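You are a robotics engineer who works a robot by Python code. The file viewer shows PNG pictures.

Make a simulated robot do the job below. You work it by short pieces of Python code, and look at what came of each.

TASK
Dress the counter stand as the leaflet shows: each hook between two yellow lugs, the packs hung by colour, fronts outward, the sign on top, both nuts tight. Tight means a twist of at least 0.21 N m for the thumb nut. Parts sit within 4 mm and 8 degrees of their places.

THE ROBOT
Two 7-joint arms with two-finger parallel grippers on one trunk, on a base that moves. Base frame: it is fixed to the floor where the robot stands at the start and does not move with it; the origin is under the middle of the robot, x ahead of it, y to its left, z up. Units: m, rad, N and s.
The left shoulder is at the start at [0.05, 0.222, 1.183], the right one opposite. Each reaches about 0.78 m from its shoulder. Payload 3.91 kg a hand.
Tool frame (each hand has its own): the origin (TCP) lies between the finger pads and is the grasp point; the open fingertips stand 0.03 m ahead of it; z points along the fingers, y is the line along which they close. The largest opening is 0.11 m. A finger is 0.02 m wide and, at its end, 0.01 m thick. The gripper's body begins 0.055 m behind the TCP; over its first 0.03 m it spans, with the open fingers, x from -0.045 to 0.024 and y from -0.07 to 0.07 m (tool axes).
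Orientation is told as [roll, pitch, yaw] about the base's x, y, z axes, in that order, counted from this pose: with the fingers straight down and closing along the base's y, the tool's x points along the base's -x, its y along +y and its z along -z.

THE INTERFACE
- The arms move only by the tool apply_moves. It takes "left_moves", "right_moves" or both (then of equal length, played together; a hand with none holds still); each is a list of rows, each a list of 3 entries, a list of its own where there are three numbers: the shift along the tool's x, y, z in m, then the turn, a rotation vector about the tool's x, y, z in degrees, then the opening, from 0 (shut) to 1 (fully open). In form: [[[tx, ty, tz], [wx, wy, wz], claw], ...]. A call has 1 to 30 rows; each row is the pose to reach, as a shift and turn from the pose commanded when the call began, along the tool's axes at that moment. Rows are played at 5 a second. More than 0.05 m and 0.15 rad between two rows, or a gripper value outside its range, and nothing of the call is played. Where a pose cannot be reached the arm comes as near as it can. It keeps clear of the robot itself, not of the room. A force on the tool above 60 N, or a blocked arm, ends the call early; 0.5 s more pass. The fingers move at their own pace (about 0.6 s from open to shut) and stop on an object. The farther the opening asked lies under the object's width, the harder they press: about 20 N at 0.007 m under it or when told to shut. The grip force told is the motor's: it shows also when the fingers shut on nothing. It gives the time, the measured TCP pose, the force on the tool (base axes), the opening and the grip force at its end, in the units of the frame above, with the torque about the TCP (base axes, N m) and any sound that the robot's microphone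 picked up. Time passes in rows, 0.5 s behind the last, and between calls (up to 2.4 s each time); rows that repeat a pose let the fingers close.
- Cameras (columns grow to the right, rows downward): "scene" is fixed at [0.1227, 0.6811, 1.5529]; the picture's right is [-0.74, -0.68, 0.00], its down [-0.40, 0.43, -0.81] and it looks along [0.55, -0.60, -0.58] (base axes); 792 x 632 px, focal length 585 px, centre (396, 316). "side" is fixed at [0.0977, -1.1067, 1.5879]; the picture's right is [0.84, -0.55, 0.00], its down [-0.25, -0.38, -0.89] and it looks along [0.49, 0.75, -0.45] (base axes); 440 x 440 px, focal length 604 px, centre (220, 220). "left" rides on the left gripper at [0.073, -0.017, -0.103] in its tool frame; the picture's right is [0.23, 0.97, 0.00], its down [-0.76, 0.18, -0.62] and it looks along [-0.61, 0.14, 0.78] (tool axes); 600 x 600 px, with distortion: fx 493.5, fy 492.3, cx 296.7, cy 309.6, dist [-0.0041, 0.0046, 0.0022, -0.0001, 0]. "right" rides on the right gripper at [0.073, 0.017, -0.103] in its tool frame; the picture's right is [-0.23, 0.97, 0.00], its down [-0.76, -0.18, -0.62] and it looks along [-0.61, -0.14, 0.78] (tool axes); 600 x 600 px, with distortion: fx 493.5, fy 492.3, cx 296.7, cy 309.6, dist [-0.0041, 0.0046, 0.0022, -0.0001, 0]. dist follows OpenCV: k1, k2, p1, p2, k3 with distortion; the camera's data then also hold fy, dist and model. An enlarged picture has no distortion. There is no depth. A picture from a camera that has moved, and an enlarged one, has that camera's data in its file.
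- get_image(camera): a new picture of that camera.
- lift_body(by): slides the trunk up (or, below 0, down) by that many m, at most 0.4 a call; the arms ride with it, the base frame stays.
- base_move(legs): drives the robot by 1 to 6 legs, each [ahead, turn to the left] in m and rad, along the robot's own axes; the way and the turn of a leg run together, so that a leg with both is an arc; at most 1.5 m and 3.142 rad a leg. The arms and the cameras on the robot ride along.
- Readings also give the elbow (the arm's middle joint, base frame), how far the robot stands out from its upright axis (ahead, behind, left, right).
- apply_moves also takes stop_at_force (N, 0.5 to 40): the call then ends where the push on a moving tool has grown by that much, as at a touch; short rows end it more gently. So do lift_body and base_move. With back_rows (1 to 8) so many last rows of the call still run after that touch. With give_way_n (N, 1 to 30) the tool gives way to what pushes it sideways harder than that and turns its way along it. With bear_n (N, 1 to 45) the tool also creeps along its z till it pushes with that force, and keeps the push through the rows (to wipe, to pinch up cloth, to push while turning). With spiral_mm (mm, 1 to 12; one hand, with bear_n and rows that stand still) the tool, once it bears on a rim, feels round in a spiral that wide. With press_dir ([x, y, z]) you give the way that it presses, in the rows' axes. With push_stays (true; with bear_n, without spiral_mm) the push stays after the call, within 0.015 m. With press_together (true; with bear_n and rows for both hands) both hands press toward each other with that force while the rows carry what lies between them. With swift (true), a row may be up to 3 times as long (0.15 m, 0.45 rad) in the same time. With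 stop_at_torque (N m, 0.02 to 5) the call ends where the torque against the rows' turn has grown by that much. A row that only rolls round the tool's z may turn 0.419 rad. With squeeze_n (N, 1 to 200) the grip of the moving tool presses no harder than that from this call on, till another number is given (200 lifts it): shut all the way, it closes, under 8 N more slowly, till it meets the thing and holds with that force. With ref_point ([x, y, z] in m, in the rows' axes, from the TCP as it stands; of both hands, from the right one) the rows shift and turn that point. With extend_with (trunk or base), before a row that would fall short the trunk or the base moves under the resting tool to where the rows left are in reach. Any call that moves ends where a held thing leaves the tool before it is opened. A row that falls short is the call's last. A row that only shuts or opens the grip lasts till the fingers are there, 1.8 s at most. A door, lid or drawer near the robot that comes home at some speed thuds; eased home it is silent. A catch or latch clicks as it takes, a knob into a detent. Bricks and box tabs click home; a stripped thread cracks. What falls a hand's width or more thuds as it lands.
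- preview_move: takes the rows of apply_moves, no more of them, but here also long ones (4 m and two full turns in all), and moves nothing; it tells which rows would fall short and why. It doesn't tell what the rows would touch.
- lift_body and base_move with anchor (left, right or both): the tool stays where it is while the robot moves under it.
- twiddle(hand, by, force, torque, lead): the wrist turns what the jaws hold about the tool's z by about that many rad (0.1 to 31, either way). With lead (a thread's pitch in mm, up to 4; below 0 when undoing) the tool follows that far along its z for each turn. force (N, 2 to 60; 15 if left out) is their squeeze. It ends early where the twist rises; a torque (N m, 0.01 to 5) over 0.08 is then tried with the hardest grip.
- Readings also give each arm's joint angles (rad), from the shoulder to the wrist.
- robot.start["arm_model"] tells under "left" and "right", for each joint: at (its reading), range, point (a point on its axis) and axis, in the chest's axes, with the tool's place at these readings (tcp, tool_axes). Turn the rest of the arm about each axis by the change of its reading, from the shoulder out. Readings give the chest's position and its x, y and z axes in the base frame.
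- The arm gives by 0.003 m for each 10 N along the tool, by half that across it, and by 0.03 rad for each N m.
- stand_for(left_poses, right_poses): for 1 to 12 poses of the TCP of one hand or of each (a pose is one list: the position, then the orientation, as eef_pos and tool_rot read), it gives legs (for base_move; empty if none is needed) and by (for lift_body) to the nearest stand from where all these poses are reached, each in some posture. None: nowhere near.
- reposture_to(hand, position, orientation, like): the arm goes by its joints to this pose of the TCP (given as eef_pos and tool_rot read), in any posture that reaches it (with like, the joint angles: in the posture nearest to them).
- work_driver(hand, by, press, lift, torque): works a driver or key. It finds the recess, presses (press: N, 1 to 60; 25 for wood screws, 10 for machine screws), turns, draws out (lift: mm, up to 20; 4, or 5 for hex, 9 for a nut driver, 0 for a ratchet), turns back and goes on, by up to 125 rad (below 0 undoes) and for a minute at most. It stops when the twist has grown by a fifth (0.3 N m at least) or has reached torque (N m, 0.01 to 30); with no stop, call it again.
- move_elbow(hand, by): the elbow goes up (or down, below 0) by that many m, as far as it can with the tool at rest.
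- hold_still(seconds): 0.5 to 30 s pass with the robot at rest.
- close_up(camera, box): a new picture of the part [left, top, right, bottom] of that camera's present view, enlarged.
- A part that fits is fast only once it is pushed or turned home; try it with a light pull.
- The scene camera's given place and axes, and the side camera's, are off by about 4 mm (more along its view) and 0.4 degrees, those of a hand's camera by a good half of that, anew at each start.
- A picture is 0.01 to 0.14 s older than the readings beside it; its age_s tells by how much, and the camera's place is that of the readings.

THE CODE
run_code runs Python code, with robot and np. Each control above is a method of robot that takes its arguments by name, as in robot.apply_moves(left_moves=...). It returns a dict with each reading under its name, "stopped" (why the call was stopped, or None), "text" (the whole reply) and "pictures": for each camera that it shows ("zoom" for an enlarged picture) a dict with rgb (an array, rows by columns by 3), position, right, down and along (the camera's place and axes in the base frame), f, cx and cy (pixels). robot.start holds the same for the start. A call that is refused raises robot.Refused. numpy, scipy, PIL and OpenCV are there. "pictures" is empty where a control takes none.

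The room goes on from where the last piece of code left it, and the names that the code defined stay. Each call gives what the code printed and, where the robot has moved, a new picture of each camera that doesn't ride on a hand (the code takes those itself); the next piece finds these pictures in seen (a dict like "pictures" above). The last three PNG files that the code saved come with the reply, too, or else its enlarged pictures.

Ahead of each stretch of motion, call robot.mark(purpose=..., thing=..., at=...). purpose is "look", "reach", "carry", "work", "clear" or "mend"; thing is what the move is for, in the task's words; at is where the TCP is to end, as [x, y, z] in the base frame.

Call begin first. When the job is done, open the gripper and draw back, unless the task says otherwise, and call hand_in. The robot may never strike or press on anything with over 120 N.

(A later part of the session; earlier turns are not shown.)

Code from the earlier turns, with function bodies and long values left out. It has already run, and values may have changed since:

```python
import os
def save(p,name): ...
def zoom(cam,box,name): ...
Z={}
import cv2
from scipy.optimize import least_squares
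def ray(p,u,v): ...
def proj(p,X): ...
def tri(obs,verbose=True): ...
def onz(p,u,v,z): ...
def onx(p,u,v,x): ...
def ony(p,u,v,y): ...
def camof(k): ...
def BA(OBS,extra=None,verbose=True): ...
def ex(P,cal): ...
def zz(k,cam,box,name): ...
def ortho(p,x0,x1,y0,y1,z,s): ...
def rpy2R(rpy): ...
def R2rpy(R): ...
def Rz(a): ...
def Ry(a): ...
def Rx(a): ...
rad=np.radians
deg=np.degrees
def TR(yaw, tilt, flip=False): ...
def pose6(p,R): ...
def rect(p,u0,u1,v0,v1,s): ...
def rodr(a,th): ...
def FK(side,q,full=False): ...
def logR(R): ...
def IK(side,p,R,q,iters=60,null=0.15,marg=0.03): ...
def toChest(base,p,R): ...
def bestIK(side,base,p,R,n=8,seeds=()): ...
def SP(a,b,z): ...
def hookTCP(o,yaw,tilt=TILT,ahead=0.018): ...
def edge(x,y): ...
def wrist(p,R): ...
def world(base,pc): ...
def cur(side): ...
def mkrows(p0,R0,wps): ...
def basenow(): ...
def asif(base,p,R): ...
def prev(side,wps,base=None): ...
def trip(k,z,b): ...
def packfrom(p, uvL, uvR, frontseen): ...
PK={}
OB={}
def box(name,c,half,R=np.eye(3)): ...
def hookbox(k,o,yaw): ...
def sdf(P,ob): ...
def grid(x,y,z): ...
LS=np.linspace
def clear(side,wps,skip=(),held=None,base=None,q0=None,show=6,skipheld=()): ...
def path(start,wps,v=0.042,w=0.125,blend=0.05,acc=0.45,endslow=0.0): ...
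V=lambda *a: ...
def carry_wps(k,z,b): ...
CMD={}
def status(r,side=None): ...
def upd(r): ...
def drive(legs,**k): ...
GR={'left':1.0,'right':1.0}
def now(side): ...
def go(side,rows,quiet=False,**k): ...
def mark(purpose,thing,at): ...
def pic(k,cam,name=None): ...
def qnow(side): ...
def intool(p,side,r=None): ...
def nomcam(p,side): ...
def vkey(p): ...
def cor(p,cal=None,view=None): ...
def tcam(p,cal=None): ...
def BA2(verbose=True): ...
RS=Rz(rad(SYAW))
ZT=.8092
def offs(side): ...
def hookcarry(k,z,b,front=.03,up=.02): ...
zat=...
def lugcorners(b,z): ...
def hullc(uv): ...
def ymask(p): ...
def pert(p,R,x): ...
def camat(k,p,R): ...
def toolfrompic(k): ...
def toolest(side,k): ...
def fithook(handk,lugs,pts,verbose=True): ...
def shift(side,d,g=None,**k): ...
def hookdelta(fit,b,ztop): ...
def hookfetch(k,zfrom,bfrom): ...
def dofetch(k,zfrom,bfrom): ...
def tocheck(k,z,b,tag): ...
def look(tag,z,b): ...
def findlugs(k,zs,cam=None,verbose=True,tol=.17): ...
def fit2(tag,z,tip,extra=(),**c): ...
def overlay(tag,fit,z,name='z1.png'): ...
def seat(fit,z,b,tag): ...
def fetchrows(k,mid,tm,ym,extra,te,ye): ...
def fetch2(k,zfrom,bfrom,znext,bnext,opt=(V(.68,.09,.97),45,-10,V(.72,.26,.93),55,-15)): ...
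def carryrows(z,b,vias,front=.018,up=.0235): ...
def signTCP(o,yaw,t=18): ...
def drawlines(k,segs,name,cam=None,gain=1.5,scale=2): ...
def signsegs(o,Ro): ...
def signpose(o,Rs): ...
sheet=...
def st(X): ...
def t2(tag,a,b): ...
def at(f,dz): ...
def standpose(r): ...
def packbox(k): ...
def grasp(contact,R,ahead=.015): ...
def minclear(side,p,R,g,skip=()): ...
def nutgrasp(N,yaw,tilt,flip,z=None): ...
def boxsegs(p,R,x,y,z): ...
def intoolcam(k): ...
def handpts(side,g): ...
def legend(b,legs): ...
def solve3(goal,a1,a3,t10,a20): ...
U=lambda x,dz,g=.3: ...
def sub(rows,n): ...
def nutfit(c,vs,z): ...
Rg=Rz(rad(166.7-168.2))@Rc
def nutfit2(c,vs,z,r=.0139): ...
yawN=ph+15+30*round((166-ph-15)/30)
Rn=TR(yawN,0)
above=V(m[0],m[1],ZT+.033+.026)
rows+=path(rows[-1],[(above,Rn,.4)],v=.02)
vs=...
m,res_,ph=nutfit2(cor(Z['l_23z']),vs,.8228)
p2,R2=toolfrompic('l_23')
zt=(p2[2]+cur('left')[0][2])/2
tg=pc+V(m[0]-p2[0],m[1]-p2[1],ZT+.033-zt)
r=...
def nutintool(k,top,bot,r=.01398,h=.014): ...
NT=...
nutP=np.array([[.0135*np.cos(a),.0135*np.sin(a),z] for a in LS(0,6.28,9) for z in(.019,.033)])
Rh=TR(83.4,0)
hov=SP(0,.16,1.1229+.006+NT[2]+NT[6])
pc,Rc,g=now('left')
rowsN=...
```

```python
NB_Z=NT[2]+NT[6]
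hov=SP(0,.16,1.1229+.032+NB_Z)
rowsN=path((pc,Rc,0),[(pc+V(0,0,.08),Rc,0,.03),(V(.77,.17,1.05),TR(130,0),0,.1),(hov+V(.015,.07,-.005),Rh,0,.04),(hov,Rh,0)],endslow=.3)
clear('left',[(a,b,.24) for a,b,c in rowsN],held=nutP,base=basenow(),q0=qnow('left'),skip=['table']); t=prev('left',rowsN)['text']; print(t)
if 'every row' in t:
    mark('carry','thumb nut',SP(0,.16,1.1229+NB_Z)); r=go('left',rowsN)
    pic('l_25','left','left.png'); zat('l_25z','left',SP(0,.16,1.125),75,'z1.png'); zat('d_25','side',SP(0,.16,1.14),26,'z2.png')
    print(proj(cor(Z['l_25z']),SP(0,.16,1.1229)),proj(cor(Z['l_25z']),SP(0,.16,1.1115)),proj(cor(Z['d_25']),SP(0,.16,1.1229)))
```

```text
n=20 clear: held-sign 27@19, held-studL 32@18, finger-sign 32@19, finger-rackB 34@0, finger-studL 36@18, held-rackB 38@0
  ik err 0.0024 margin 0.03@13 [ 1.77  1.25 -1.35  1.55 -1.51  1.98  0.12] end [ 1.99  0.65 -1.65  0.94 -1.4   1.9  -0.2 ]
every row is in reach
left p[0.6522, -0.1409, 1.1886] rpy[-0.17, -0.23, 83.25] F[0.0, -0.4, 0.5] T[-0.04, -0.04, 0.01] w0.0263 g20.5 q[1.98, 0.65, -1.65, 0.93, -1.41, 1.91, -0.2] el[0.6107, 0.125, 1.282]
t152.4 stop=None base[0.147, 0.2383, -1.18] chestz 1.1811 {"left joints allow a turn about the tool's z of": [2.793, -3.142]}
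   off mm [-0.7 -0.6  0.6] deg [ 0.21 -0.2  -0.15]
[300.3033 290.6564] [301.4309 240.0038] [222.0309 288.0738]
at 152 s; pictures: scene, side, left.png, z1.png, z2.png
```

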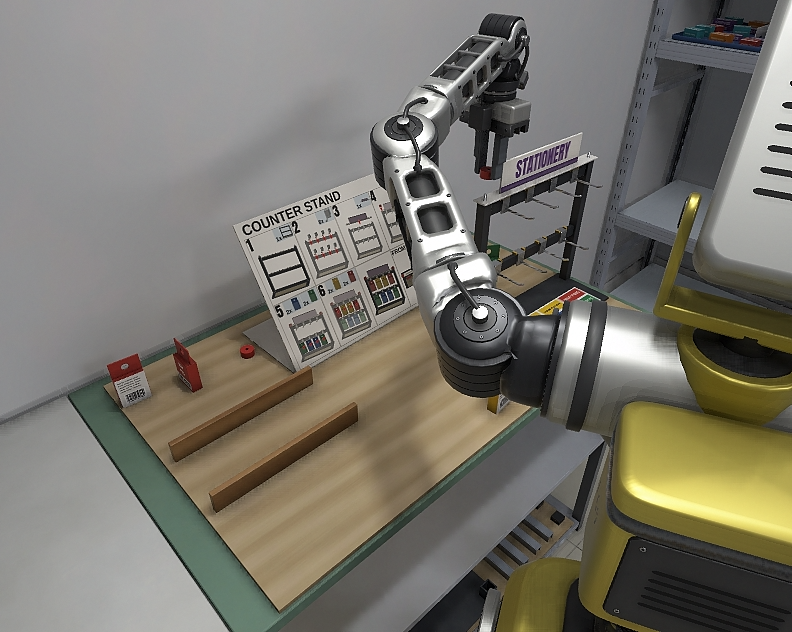

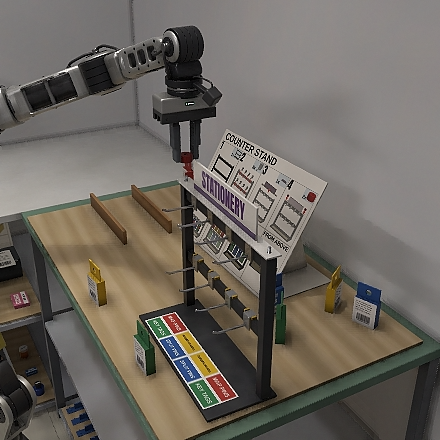

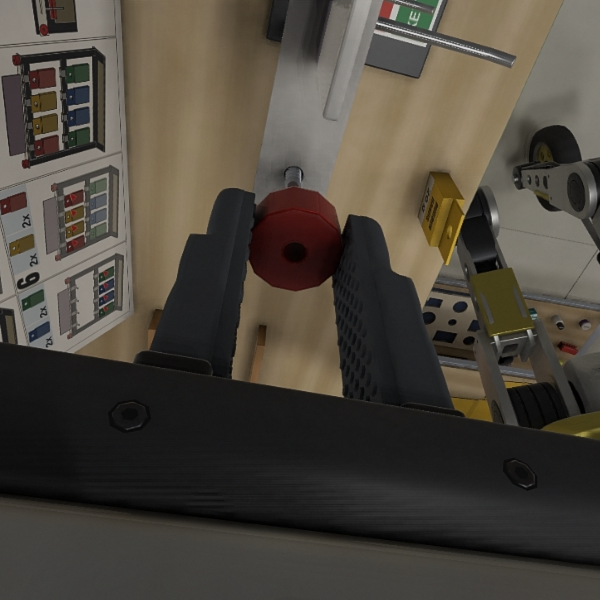

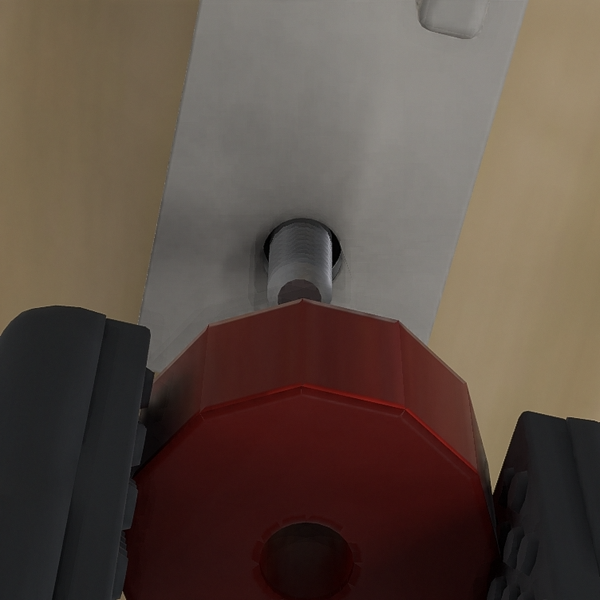

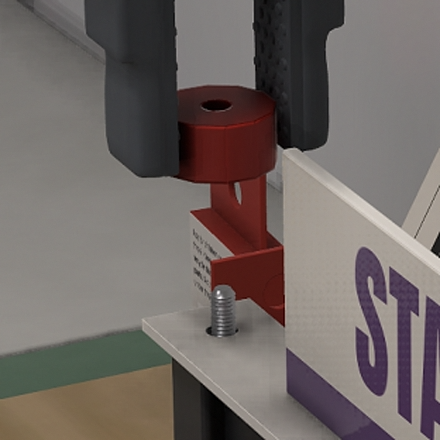

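```python
zat('s_25','scene',SP(0,.16,1.14),30,'z1.png')
print(proj(cor(Z['s_25']),SP(0,.16,1.1229)))
```

```text
[386.6345 411.2861]
at 152 s; pictures: z1.png
```

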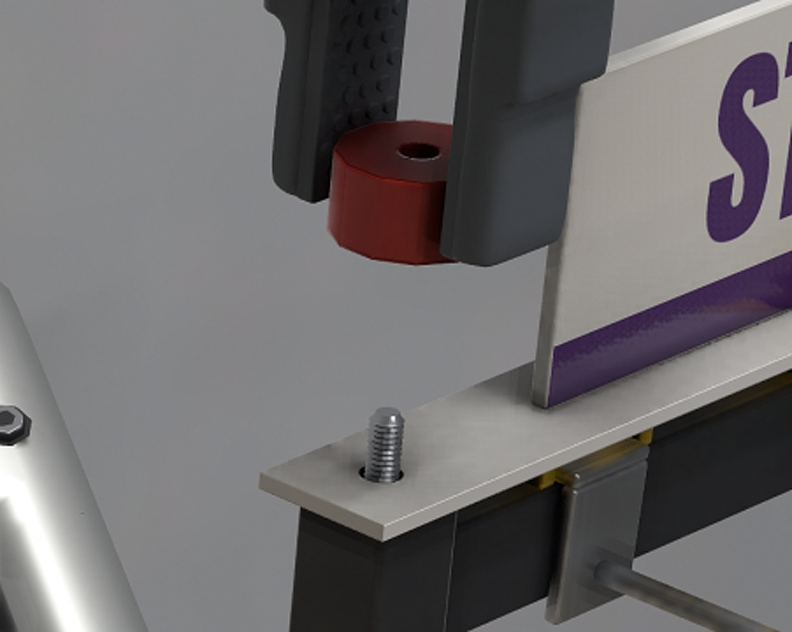

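```python
nt=t2('25',(418,150),(216,105)); tp=t2('25',(387,411),(222,288)); print(st(nt),st(tp))
p2,R2=toolest('left','l_25')
c=camat('l_25z',p2,R2); tpz=onz(c,300,295,1.1229-(nt[2]+NT[2]-p2[2])); 
print('hand: stud in tool',(R2.T@(tpz-p2)*1000).round(2),'nut',(NT[:3]*1000).round(2))
print('fixed: stud-nut in tool',(R2.T@(tp-nt)*1000).round(2), 'world',((tp-nt)*1000).round(2))
print('hand: world', ((tpz-(p2+R2@NT[:3]))*1000).round(2))
```

```text
[ 0.6521 -0.141   1.1689] res mm [np.float64(0.1), np.float64(0.1)]
[ 0.6528 -0.1404  1.1229] res mm [np.float64(0.0), np.float64(0.0)]
[  -0.7  159.3 1168.9] [  -0.   159.9 1122.9]
hand: stud in tool [-0.9  -0.74 65.38] nut [-0.38 -0.02 19.37]
fixed: stud-nut in tool [-0.52 -0.51 45.96] world [  0.74   0.59 -45.96]
hand: world [  0.94   0.56 -46.01]
at 152 s; pictures: none, as the robot has not moved
```

```python
pc,Rc,g=now('left'); h=V(.0008,.0006,0); z0=cur('left')[0][2]
rows=[(pc+h*min(1,dz/.01)+V(0,0,-dz),Rc,0) for dz in(.005,.01,.015,.02,.025,.029,.031,.0325,.034,.0355,.037)]
r=go('left',rows,stop_at_force=3,quiet=True); status(r,'left'); print('drop',z0-cur('left')[0][2])
zat('s_26','scene',SP(0,.16,1.125),25,'t.png'); zat('d_26','side',SP(0,.16,1.125),22,'t.png'); os.remove('t.png'); sheet(['s_26','d_26'],'z1.png')
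```

```text
left p[0.6532, -0.1398, 1.1511] rpy[-0.17, -0.06, 83.37] F[0.0, 0.8, 0.2] T[0.0, -0.01, -0.03] w0.0263 g20.6 q[1.94, 0.7, -1.69, 1.04, -1.4, 1.82, -0.17] el[0.6192, 0.1378, 1.2662]
t154.9 stop=None base[0.147, 0.2383, -1.18] chestz 1.1828 {"left joints allow a turn about the tool's z of": [2.793, -3.142]}
drop 0.03750000000000009
at 155 s; pictures: scene, side, z1.png
```

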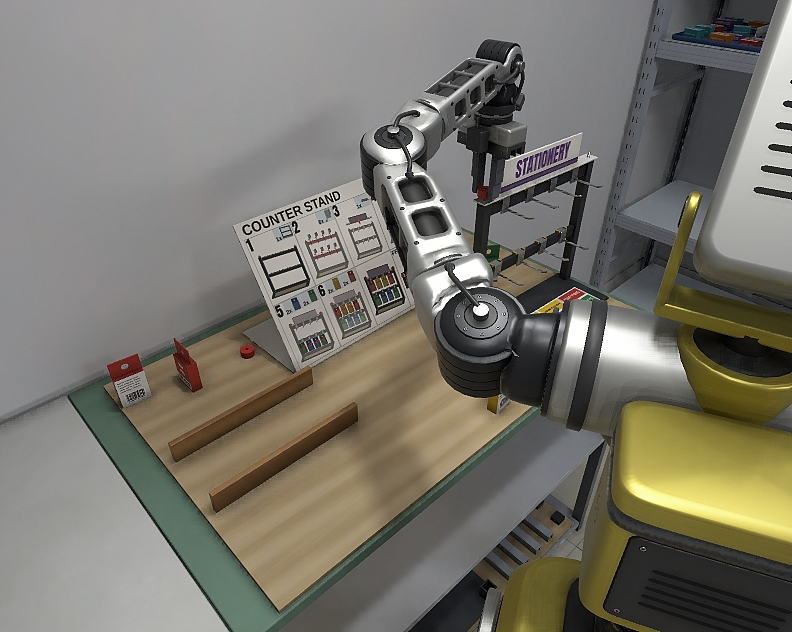

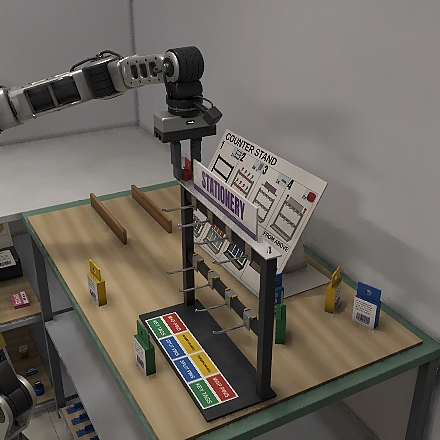

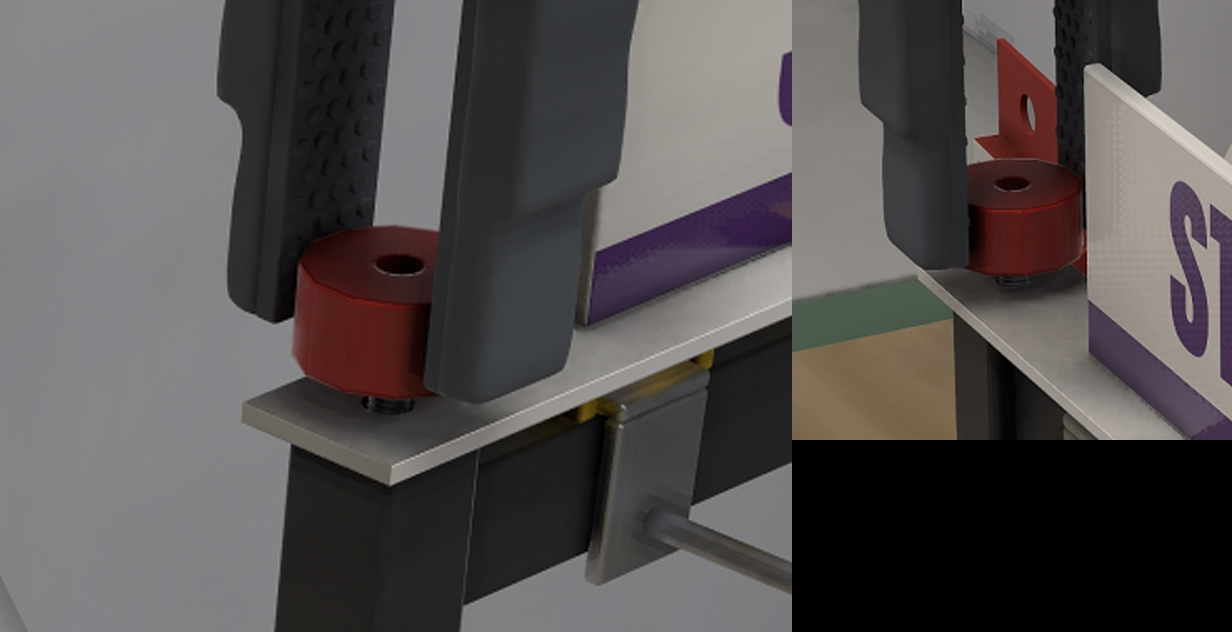

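```python
pc,Rc,g=now('left'); z0=cur('left')[0][2]
rows=[(pc+V(0,0,-dz),Rc,0) for dz in np.arange(.001,.0071,.001)]
r=go('left',rows,stop_at_force=2.5,quiet=True); status(r,'left'); print('drop',z0-cur('left')[0][2])
zat('s_27','scene',SP(0,.16,1.125),25,'t.png'); zat('d_27','side',SP(0,.16,1.125),22,'t.png'); os.remove('t.png'); sheet(['s_27','d_27'],'z1.png')
```

```text
left p[0.6522, -0.1403, 1.1477] rpy[0.0, -0.11, 83.31] F[-2.3, -1.3, 0.1] T[-0.04, 0.04, 0.0] w0.0263 g20.0 q[1.94, 0.71, -1.69, 1.04, -1.4, 1.82, -0.16] el[0.6176, 0.136, 1.2663]
t156.1 stop=stopped in row 3 (left hand): the force on the tool changed by as much as was asked; the commanded pose now lies on the row's line, as far along as the tool got base[0.147, 0.2383, -1.18] chestz 1.1828 {"left joints allow a turn about the tool's z of": [2.793, -3.142], 'stopped in row 3 (left hand)': "the force on the tool changed by as much as was asked; the commanded pose now lies on the row's line, as far along as the tool got"}
   off mm [-1.5 -0.6  3.7] deg [ 0.11 -0.01 -0.09]
clock: 156.1
left_eef_pos: [0.6522, -0.1403, 1.1477]
left_tool_rot: [0.0, -0.002, 1.454]
left_ft_force: [-2.3, -1.3, 0.1]
left_wrist_torque: [-0.04, 0.04, 0.0]
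left_gripper_width: 0.0263
left_gripper_force: 20.0
left_joint angles: [1.936, 0.707, -1.686, 1.042, -1.395, 1.817, -0.164]
left_elbow: [0.6176, 0.136, 1.2663]
right_eef_pos: [-0.0099, -0.1977, 1.1841]
right_tool_rot: [0.001, -0.002, -1.184]
right_ft_force: [-0.8, -0.9, -1.2]
right_wrist_torque: [0.01, -0.01, -0.03]
right_gripper_width: 0.1099
right_gripper_force: 0.1
right_joint angles: [-0.154, 2.224, 0.471, 1.936, -0.878, 1.56, -2.569]
right_elbow: [-0.2343, -0.0186, 1.3663]
left joints allow a turn about the tool's z of: [2.793, -3.142]
trunk travel left (down, up): [-0.424, 0.059]
robot x, y, heading: [0.147, 0.2383, -1.18]
stands out: [0.641, 0.293, 0.461, 0.528]
chest position: [0.1452, 0.2396, 1.1828]
chest axes: [[0.3778, -0.9259, -0.0001], [0.9259, 0.3778, 0.0001], [-0.0001, -0.0001, 1.0]]
stopped in row 3 (left hand): the force on the tool changed by as much as was asked; the commanded pose now lies on the row's line, as far along as the tool got
left p[0.6522, -0.1403, 1.1477] rpy[0.0, -0.11, 83.31] F[-2.3, -1.3, 0.1] T[-0.04, 0.04, 0.0] w0.0263 g20.0 q[1.94, 0.71, -1.69, 1.04, -1.4, 1.82, -0.16] el[0.6176, 0.136, 1.2663]
t156.1 stop=stopped in row 3 (left hand): the force on the tool changed by as much as was asked; the commanded pose now lies on the row's line, as far along as the tool got base[0.147, 0.2383, -1.18] chestz 1.1828 {"left joints allow a turn about the tool's z of": [2.793, -3.142], 'stopped in row 3 (left hand)': "the force on the tool changed by as much as was asked; the commanded pose now lies on the row's line, as far along as the tool got"}
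drop 0.0034000000000000696
at 156 s; pictures: scene, side, z1.png
```

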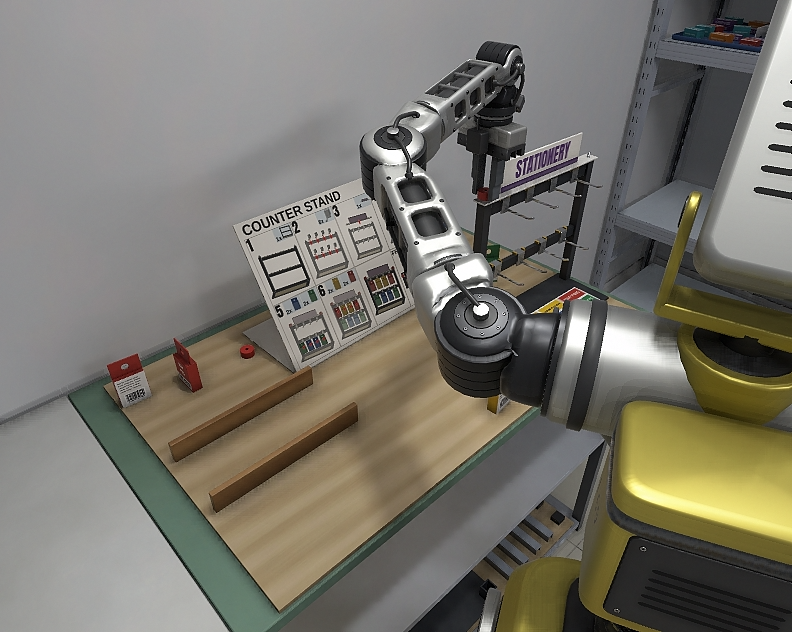

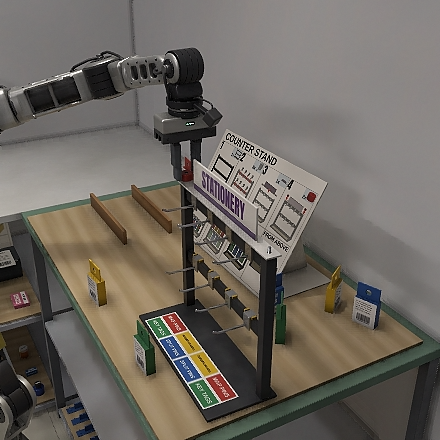

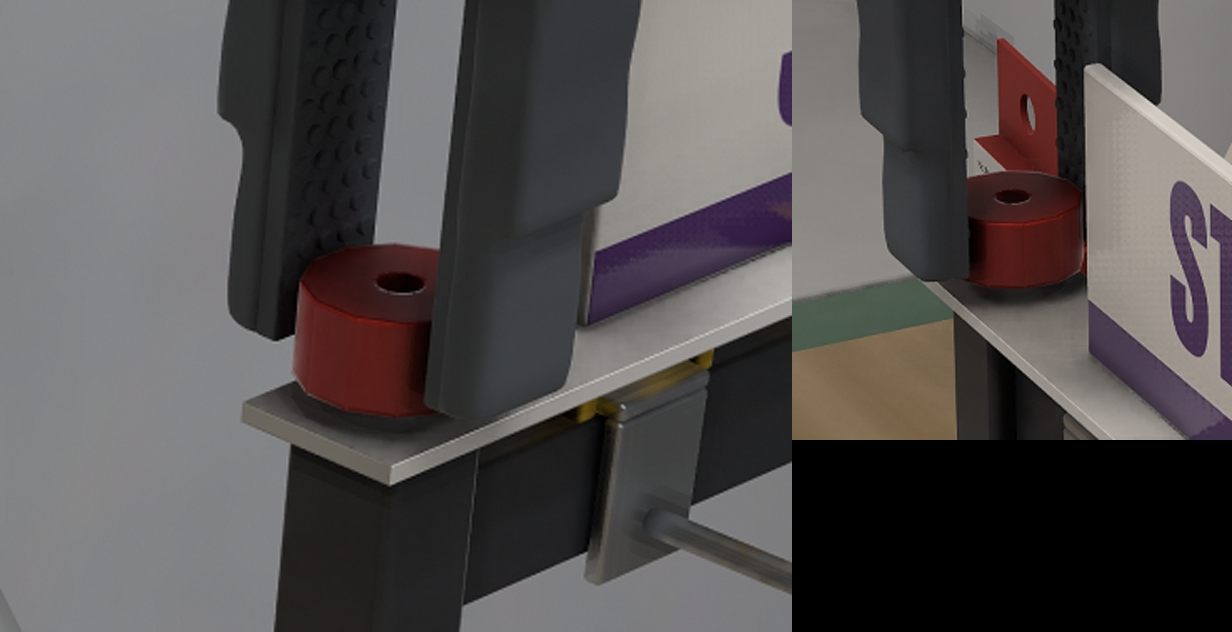

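```python
print(st(t2('27',(401,283),(219,197))),st(t2('26',(399,265),(220,184))))
pz=cur('left')[0][2]; CMD['left']=(V(pc[0],pc[1],pc[2]-.003),Rc); pc,Rc,g=now('left'); h=V(-.0004,-.00025,0)
rows=[(pc+h+V(0,0,-dz),Rc,0) for dz in(.0003,.001,.0017,.0024)]
r=go('left',rows,stop_at_force=4,quiet=True); status(r,'left'); print('drop',pz-cur('left')[0][2])
zat('s_28','scene',SP(0,.16,1.125),25,'t.png'); zat('d_28','side',SP(0,.16,1.125),22,'t.png'); os.remove('t.png'); sheet(['s_28','d_28'],'z1.png')
```

```text
[ 0.6527 -0.1404  1.1299] res mm [np.float64(0.0), np.float64(0.0)]
[ 0.6531 -0.1402  1.1325] res mm [np.float64(0.0), np.float64(0.0)]
[  -0.2  159.9 1129.9] [   0.2  160.2 1132.5]
left p[0.6522, -0.1403, 1.1477] rpy[-0.23, -0.06, 83.37] F[-0.5, 0.0, -0.8] T[0.0, -0.02, -0.04] w0.0263 g19.5 q[1.94, 0.71, -1.68, 1.04, -1.4, 1.82, -0.16] el[0.6176, 0.136, 1.2663]
t157.6 stop=stopped in row 4 (left hand): the force on the tool changed by as much as was asked; the commanded pose now lies on the row's line, as far along as the tool got base[0.147, 0.2383, -1.18] chestz 1.1827 {"left joints allow a turn about the tool's z of": [2.793, -3.142], 'stopped in row 4 (left hand)': "the force on the tool changed by as much as was asked; the commanded pose now lies on the row's line, as far along as the tool got"}
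   off mm [-1.1 -0.3  2.1] deg [ 0.03 -0.23 -0.03]
clock: 157.6
left_eef_pos: [0.6522, -0.1403, 1.1477]
left_tool_rot: [-0.004, -0.001, 1.455]
left_ft_force: [-0.5, 0.0, -0.8]
left_wrist_torque: [0.0, -0.02, -0.04]
left_gripper_width: 0.0263
left_gripper_force: 19.5
left_joint angles: [1.936, 0.707, -1.684, 1.042, -1.396, 1.819, -0.162]
left_elbow: [0.6176, 0.136, 1.2663]
right_eef_pos: [-0.0098, -0.1976, 1.1841]
right_tool_rot: [0.001, 0.0, -1.184]
right_ft_force: [-0.1, 0.6, -0.3]
right_wrist_torque: [0.0, -0.01, 0.0]
right_gripper_width: 0.1099
right_gripper_force: 0.1
right_joint angles: [-0.154, 2.224, 0.471, 1.936, -0.878, 1.56, -2.569]
right_elbow: [-0.2343, -0.0186, 1.3663]
left joints allow a turn about the tool's z of: [2.793, -3.142]
trunk travel left (down, up): [-0.424, 0.058]
robot x, y, heading: [0.147, 0.2383, -1.18]
stands out: [0.641, 0.293, 0.461, 0.528]
chest position: [0.1452, 0.2396, 1.1827]
chest axes: [[0.3778, -0.9259, 0.0], [0.9259, 0.3778, 0.0], [0.0, 0.0, 1.0]]
stopped in row 4 (left hand): the force on the tool changed by as much as was asked; the commanded pose now lies on the row's line, as far along as the tool got
left p[0.6522, -0.1403, 1.1477] rpy[-0.23, -0.06, 83.37] F[-0.5, 0.0, -0.8] T[0.0, -0.02, -0.04] w0.0263 g19.5 q[1.94, 0.71, -1.68, 1.04, -1.4, 1.82, -0.16] el[0.6176, 0.136, 1.2663]
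t157.6 stop=stopped in row 4 (left hand): the force on the tool changed by as much as was asked; the commanded pose now lies on the row's line, as far along as the tool got base[0.147, 0.2383, -1.18] chestz 1.1827 {"left joints allow a turn about the tool's z of": [2.793, -3.142], 'stopped in row 4 (left hand)': "the force on the tool changed by as much as was asked; the commanded pose now lies on the row's line, as far along as the tool got"}
drop 0.0
at 158 s; pictures: scene, side, z1.png
```

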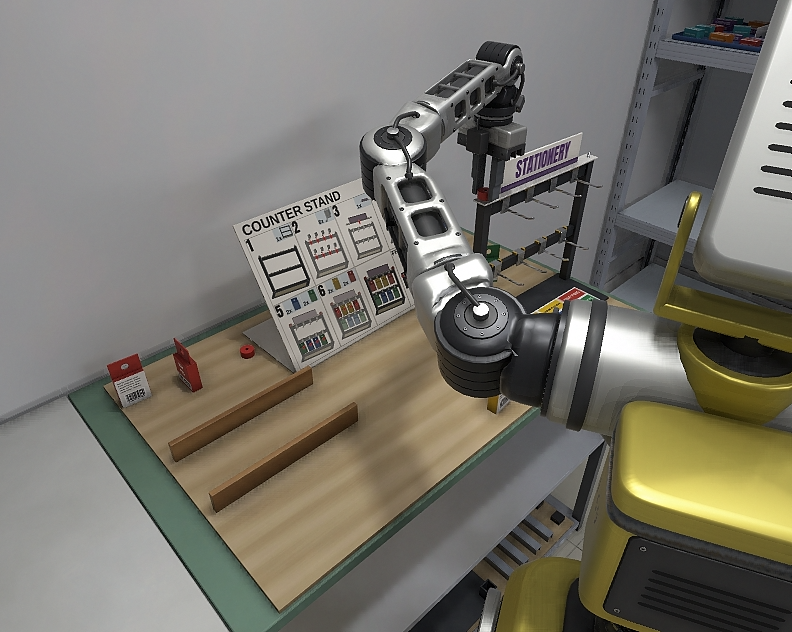

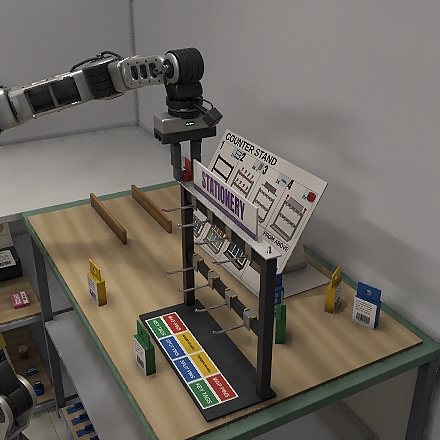

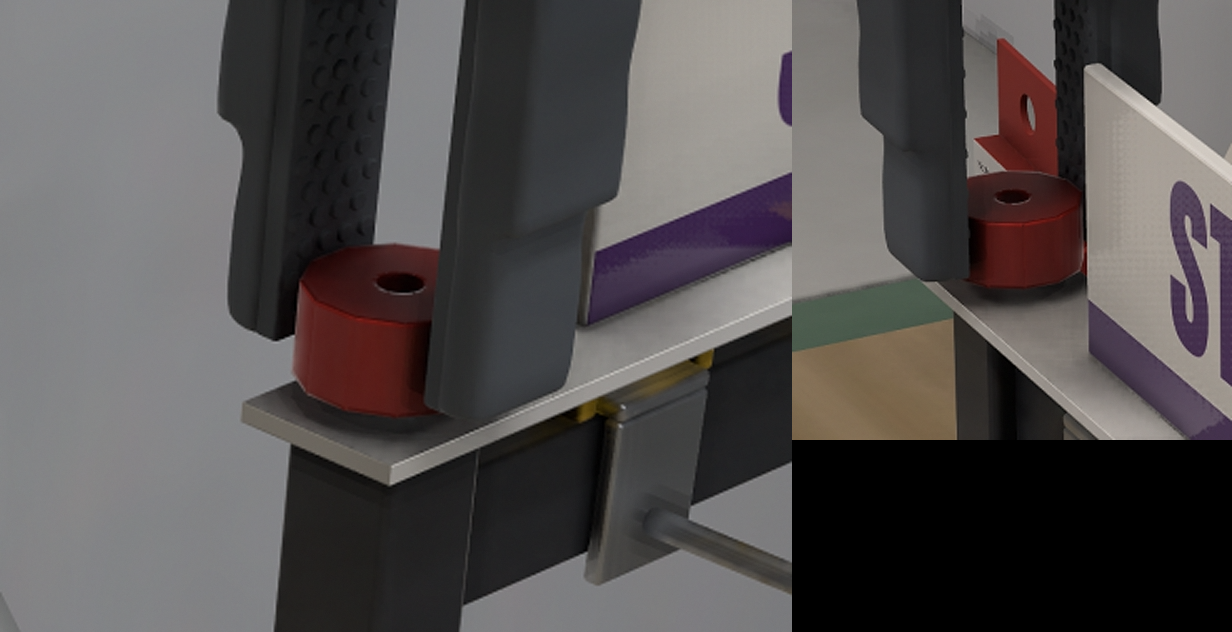

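```python
mark('work','thumb nut',cur('left')[0]-V(0,0,.004))
r=robot.twiddle(hand='left',by=31,force=15,torque=0.3,lead=1.0); upd(r); CMD.pop('left',None); print(r['text'])
GR['left']=r['left_gripper_width']/.11
zat('s_29','scene',SP(0,.16,1.125),25,'t.png'); zat('d_29','side',SP(0,.16,1.125),22,'t.png'); os.remove('t.png'); sheet(['s_29','d_29'],'z1.png'); pic('l_29','left','left.png');
```

```text
clock: 222.9
left_eef_pos: [0.6527, -0.1403, 1.1453]
left_tool_rot: [0.001, -0.01, -0.995]
left_ft_force: [0.6, 0.0, -0.2]
left_mean force: [-0.1, -0.05, 0.13]
left_wrist_torque: [-0.01, 0.0, -0.02]
left_gripper_width: 0.0418
left_gripper_force: 0.1
left_joint angles: [1.744, 0.71, -1.318, 1.065, -1.641, 1.946, -2.597]
left_elbow: [0.6227, 0.129, 1.2283]
right_eef_pos: [-0.0098, -0.1976, 1.1841]
right_tool_rot: [0.001, -0.002, -1.184]
right_ft_force: [0.0, 0.1, 0.3]
right_mean force: [-0.29, 0.1, -0.09]
right_wrist_torque: [0.03, -0.01, -0.01]
right_gripper_width: 0.1099
right_gripper_force: 0.0
right_joint angles: [-0.154, 2.224, 0.471, 1.936, -0.878, 1.56, -2.569]
right_elbow: [-0.2343, -0.0186, 1.3663]
trunk travel left (down, up): [-0.424, 0.059]
robot x, y, heading: [0.147, 0.2383, -1.18]
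stands out: [0.59, 0.293, 0.466, 0.528]
chest position: [0.1453, 0.2397, 1.1828]
chest axes: [[0.3778, -0.9259, 0.0], [0.9259, 0.3778, 0.0], [0.0, 0.0, 1.0]]
fingers rolled: 21.293
strokes: 8
at 223 s; pictures: scene, side, z1.png, left.png
```

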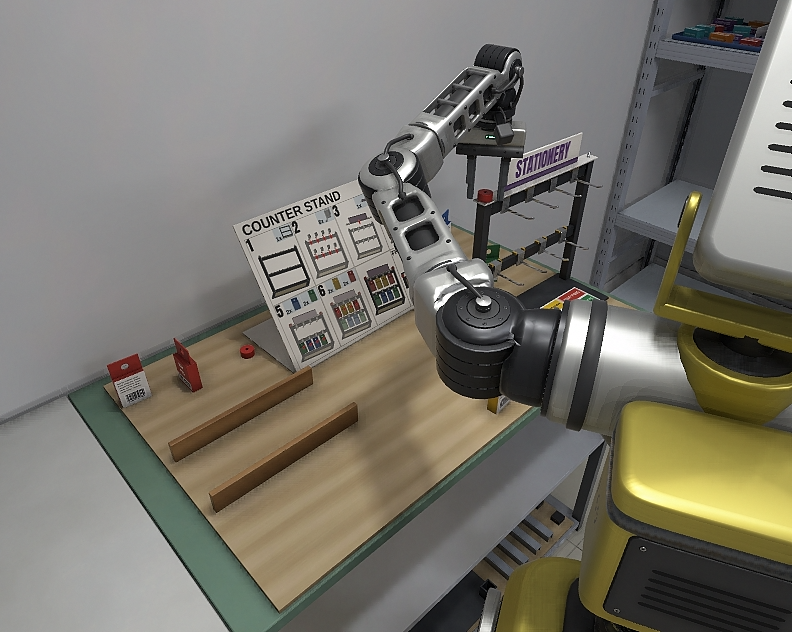

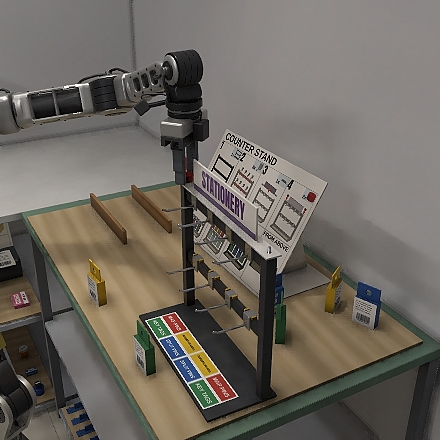

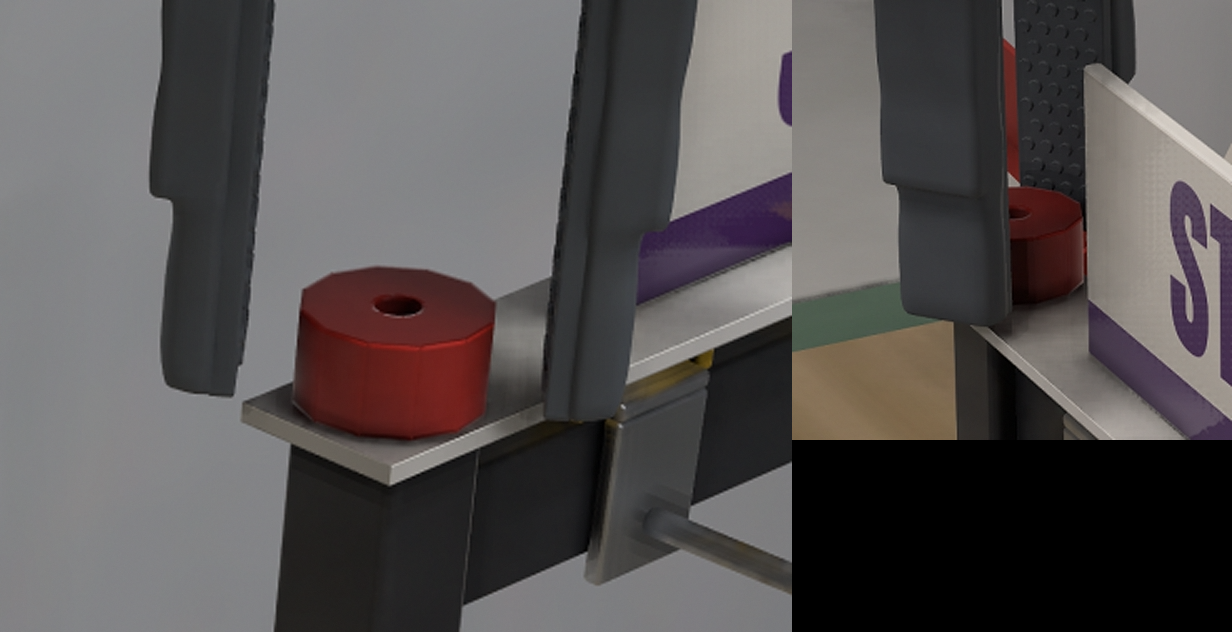

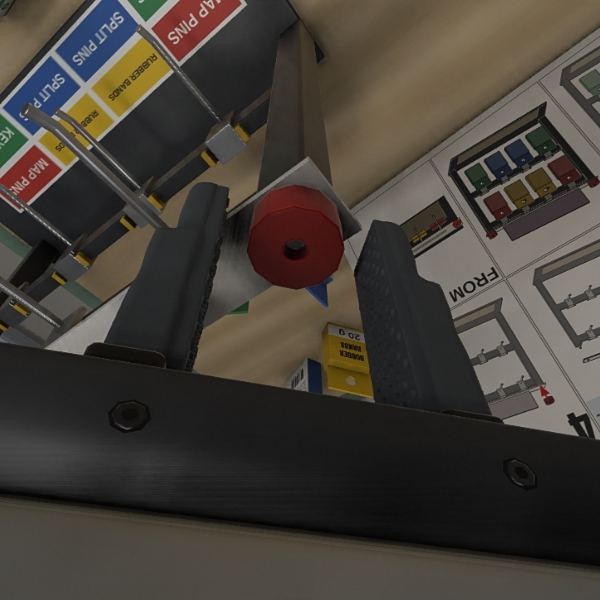

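```python
print(st(t2('29',(397,305),(219,213))))
r=robot.twiddle(hand='left',by=14,force=15,torque=0.3,lead=1.0); upd(r); CMD.pop('left',None); print(r['text'])
GR['left']=r['left_gripper_width']/.11
zat('s_30','scene',SP(0,.16,1.125),25,'t.png'); zat('d_30','side',SP(0,.16,1.125),22,'t.png'); os.remove('t.png'); sheet(['s_30','d_30'],'z1.png'); pic('l_30','left','left.png');
```

```text
[ 0.6528 -0.1402  1.1265] res mm [np.float64(0.1), np.float64(0.1)]
[  -0.1  160.1 1126.5]
clock: 255.1
left_eef_pos: [0.6535, -0.1398, 1.143]
left_tool_rot: [0.0, -0.003, 0.223]
left_ft_force: [-0.1, 0.0, 0.2]
left_mean force: [0.16, -0.33, 0.07]
left_wrist_torque: [0.0, 0.02, -0.03]
left_gripper_width: 0.0415
left_gripper_force: 0.0
left_joint angles: [1.721, 0.702, -1.274, 1.056, -1.67, 1.97, -1.382]
left_elbow: [0.6221, 0.1235, 1.2236]
right_eef_pos: [-0.0098, -0.1976, 1.1841]
right_tool_rot: [0.001, -0.002, -1.184]
right_ft_force: [0.1, 0.6, -0.8]
right_mean force: [0.1, 0.13, 0.17]
right_wrist_torque: [-0.01, -0.02, -0.05]
right_gripper_width: 0.1099
right_gripper_force: 0.1
right_joint angles: [-0.154, 2.224, 0.471, 1.936, -0.878, 1.56, -2.569]
right_elbow: [-0.2343, -0.0186, 1.3663]
trunk travel left (down, up): [-0.424, 0.059]
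robot x, y, heading: [0.147, 0.2383, -1.18]
stands out: [0.602, 0.293, 0.465, 0.528]
chest position: [0.1453, 0.2397, 1.1828]
chest axes: [[0.3778, -0.9259, 0.0], [0.9259, 0.3778, 0.0], [0.0, 0.0, 1.0]]
fingers rolled: 4.974
strokes: 4
stopped: the twist at the wrist rose to the torque asked for
at 255 s; pictures: scene, side, z1.png, left.png
```

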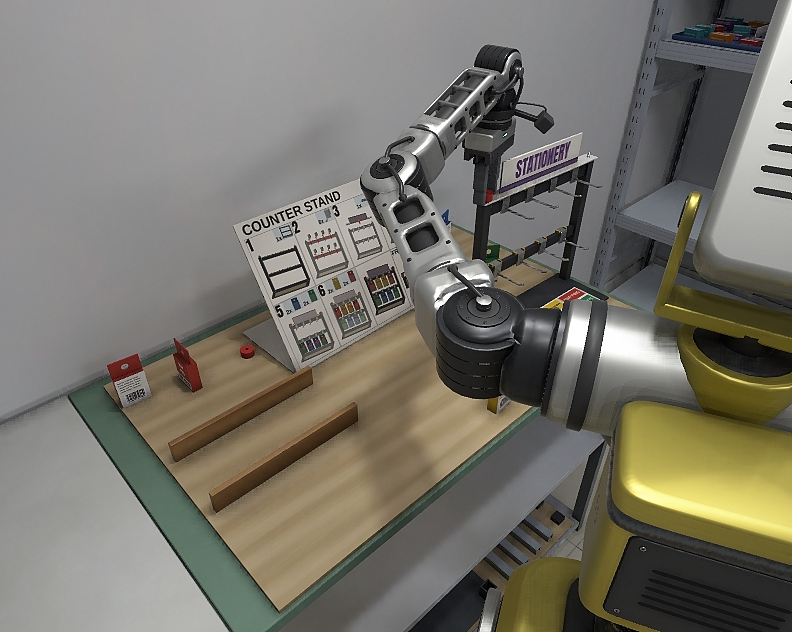

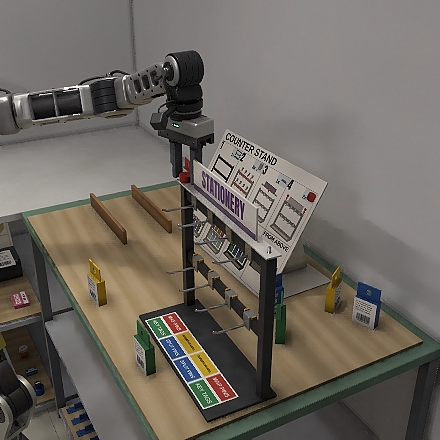

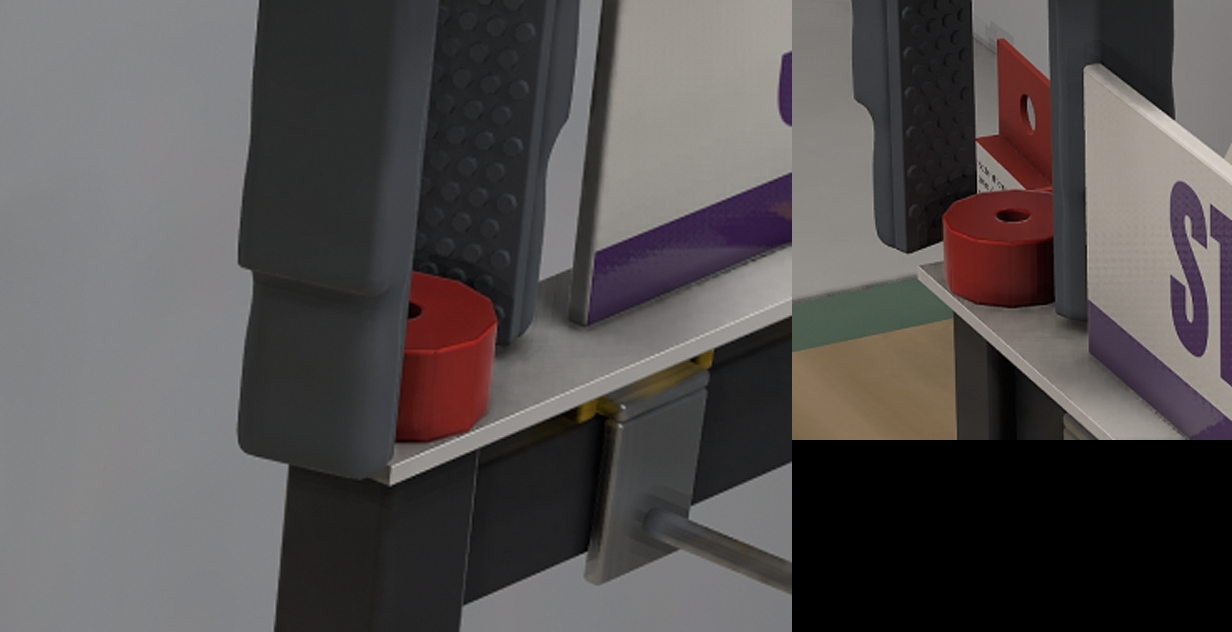

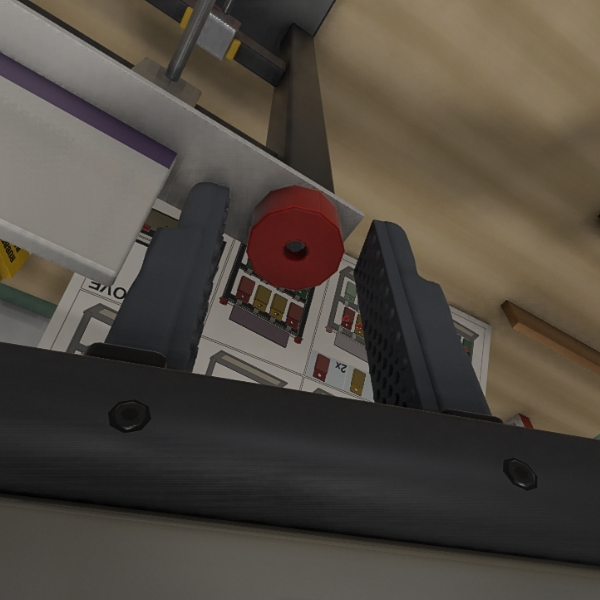

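```python
box('nutL',SP(0,.16,1.119),[.0135,.0135,.007],RS)
pc,Rc,g=now('left')
g2=grasp(PK['R2']['c']+[0,0,ZT+.048],TR(PK['R2']['yaw']+90,25))
lift=path((pc,Rc,g),[(pc+V(0,.002,.024),Rc,g)],v=.02,acc=9)
rowsA=path(lift[0],[(pc+V(0,.003,.03),Rc,g,.008),(V(.69,-.04,1.17),TR(10,8),g,.04),(V(.80,.20,1.04),TR(0,20),.38,.1),(g2[0]-g2[1][:,2]*.06+V(0,0,.01),g2[1],.38,.04),(g2[0],g2[1],.38)],endslow=.5)
clear('left',lift[:1]+rowsA,base=basenow(),q0=qnow('left'),show=10); print(prev('left',lift[:1]+rowsA)['text'])
```

```text
n=21 clear: finger-nutL 4@0, finger-sign 4@0, finger-R2 11@18, finger-R2t 12@16, finger-strip 13@0, finger-studL 16@0, finger-postL 18@0, body-R2t 18@20, finger-barU 22@0, finger-hkS1.099_0.108 25@0
  ik err 0.0000 margin 0.04@3 [ 1.92  0.91 -1.51  1.29 -1.55  1.97 -1.39] end [ 1.48  1.78 -2.07  1.11 -1.52  0.67 -2.61]
every row is in reach
at 255 s; pictures: scene, side
```

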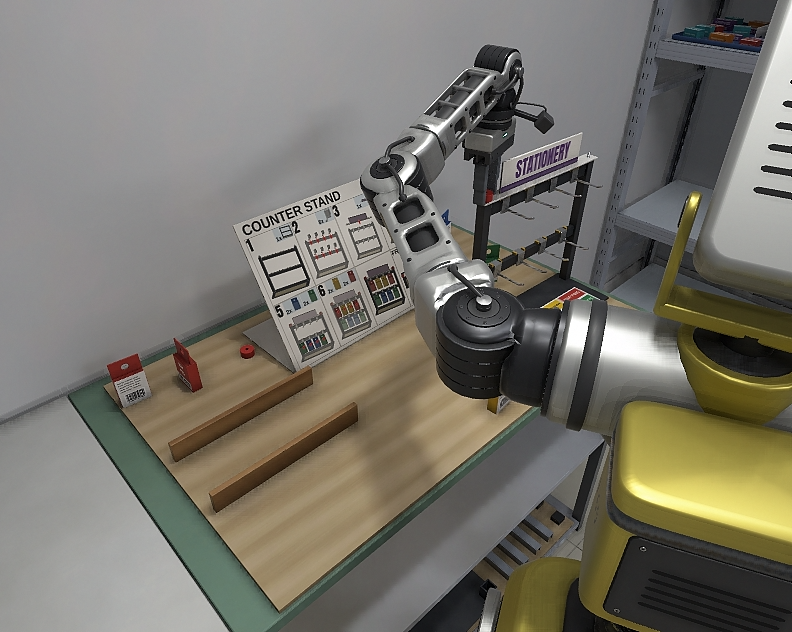

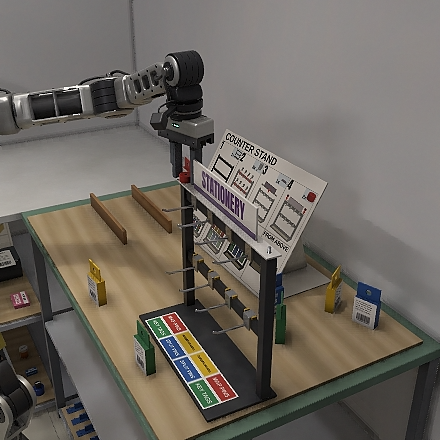

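```python
def packsegs(c,yaw,z0=None,Rp=None):
    Rp=Rz(rad(yaw)) if Rp is None else Rp; o=c*[1,1,0]+V(0,0,ZT) if z0 is None else c
    sg=boxsegs(o,Rp,(-.01,.01),(-.026,.026),(0,.061))+boxsegs(o,Rp,(-.0015,.0015),(-.026,.026),(.061,.0933))
    a=LS(0,2*np.pi,17); sg.append([o+Rp@V(-.0015,.007*np.cos(t),.077+.007*np.sin(t)) for t in a]); return sg
pre=(g2[0]-g2[1][:,2]*.075,g2[1],.38)
rowsA=path(lift[0],[(pc+V(0,.003,.03),Rc,g,.008),(V(.69,-.04,1.17),TR(10,8),g,.04),(V(.81,.22,1.04),TR(0,20),.38,.1),pre],endslow=.3)
t=prev('left',lift[:1]+rowsA+[g2+(.38,)])['text']; print(t)
if 'every row' in t:
    mark('reach','red pack',g2[0]); r=go('left',lift[:1]+rowsA); pic('l_31','left')
    drawlines('l_31',packsegs(PK['R2']['c'],PK['R2']['yaw'])+packsegs(PK['R1']['c'],PK['R1']['yaw']),'z1.png')
```

```text
every row is in reach
left p[0.9139, 0.34, 0.9397] rpy[0.11, -24.87, -3.38] F[1.5, -0.5, 0.0] T[-0.04, 0.0, -0.01] w0.0415 g0.1 q[1.8, 2.02, -1.9, 1.4, -1.89, 1.07, -2.55] el[0.5851, 0.4834, 1.1516]
t259.3 stop=None base[0.147, 0.2383, -1.18] chestz 1.1838 {"left joints allow a turn about the tool's z of": [0.349, -5.934]}
   off mm [-0.1  1.3  0.9] deg [0.11 0.13 0.1 ]
at 259 s; pictures: scene, side, z1.png
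```

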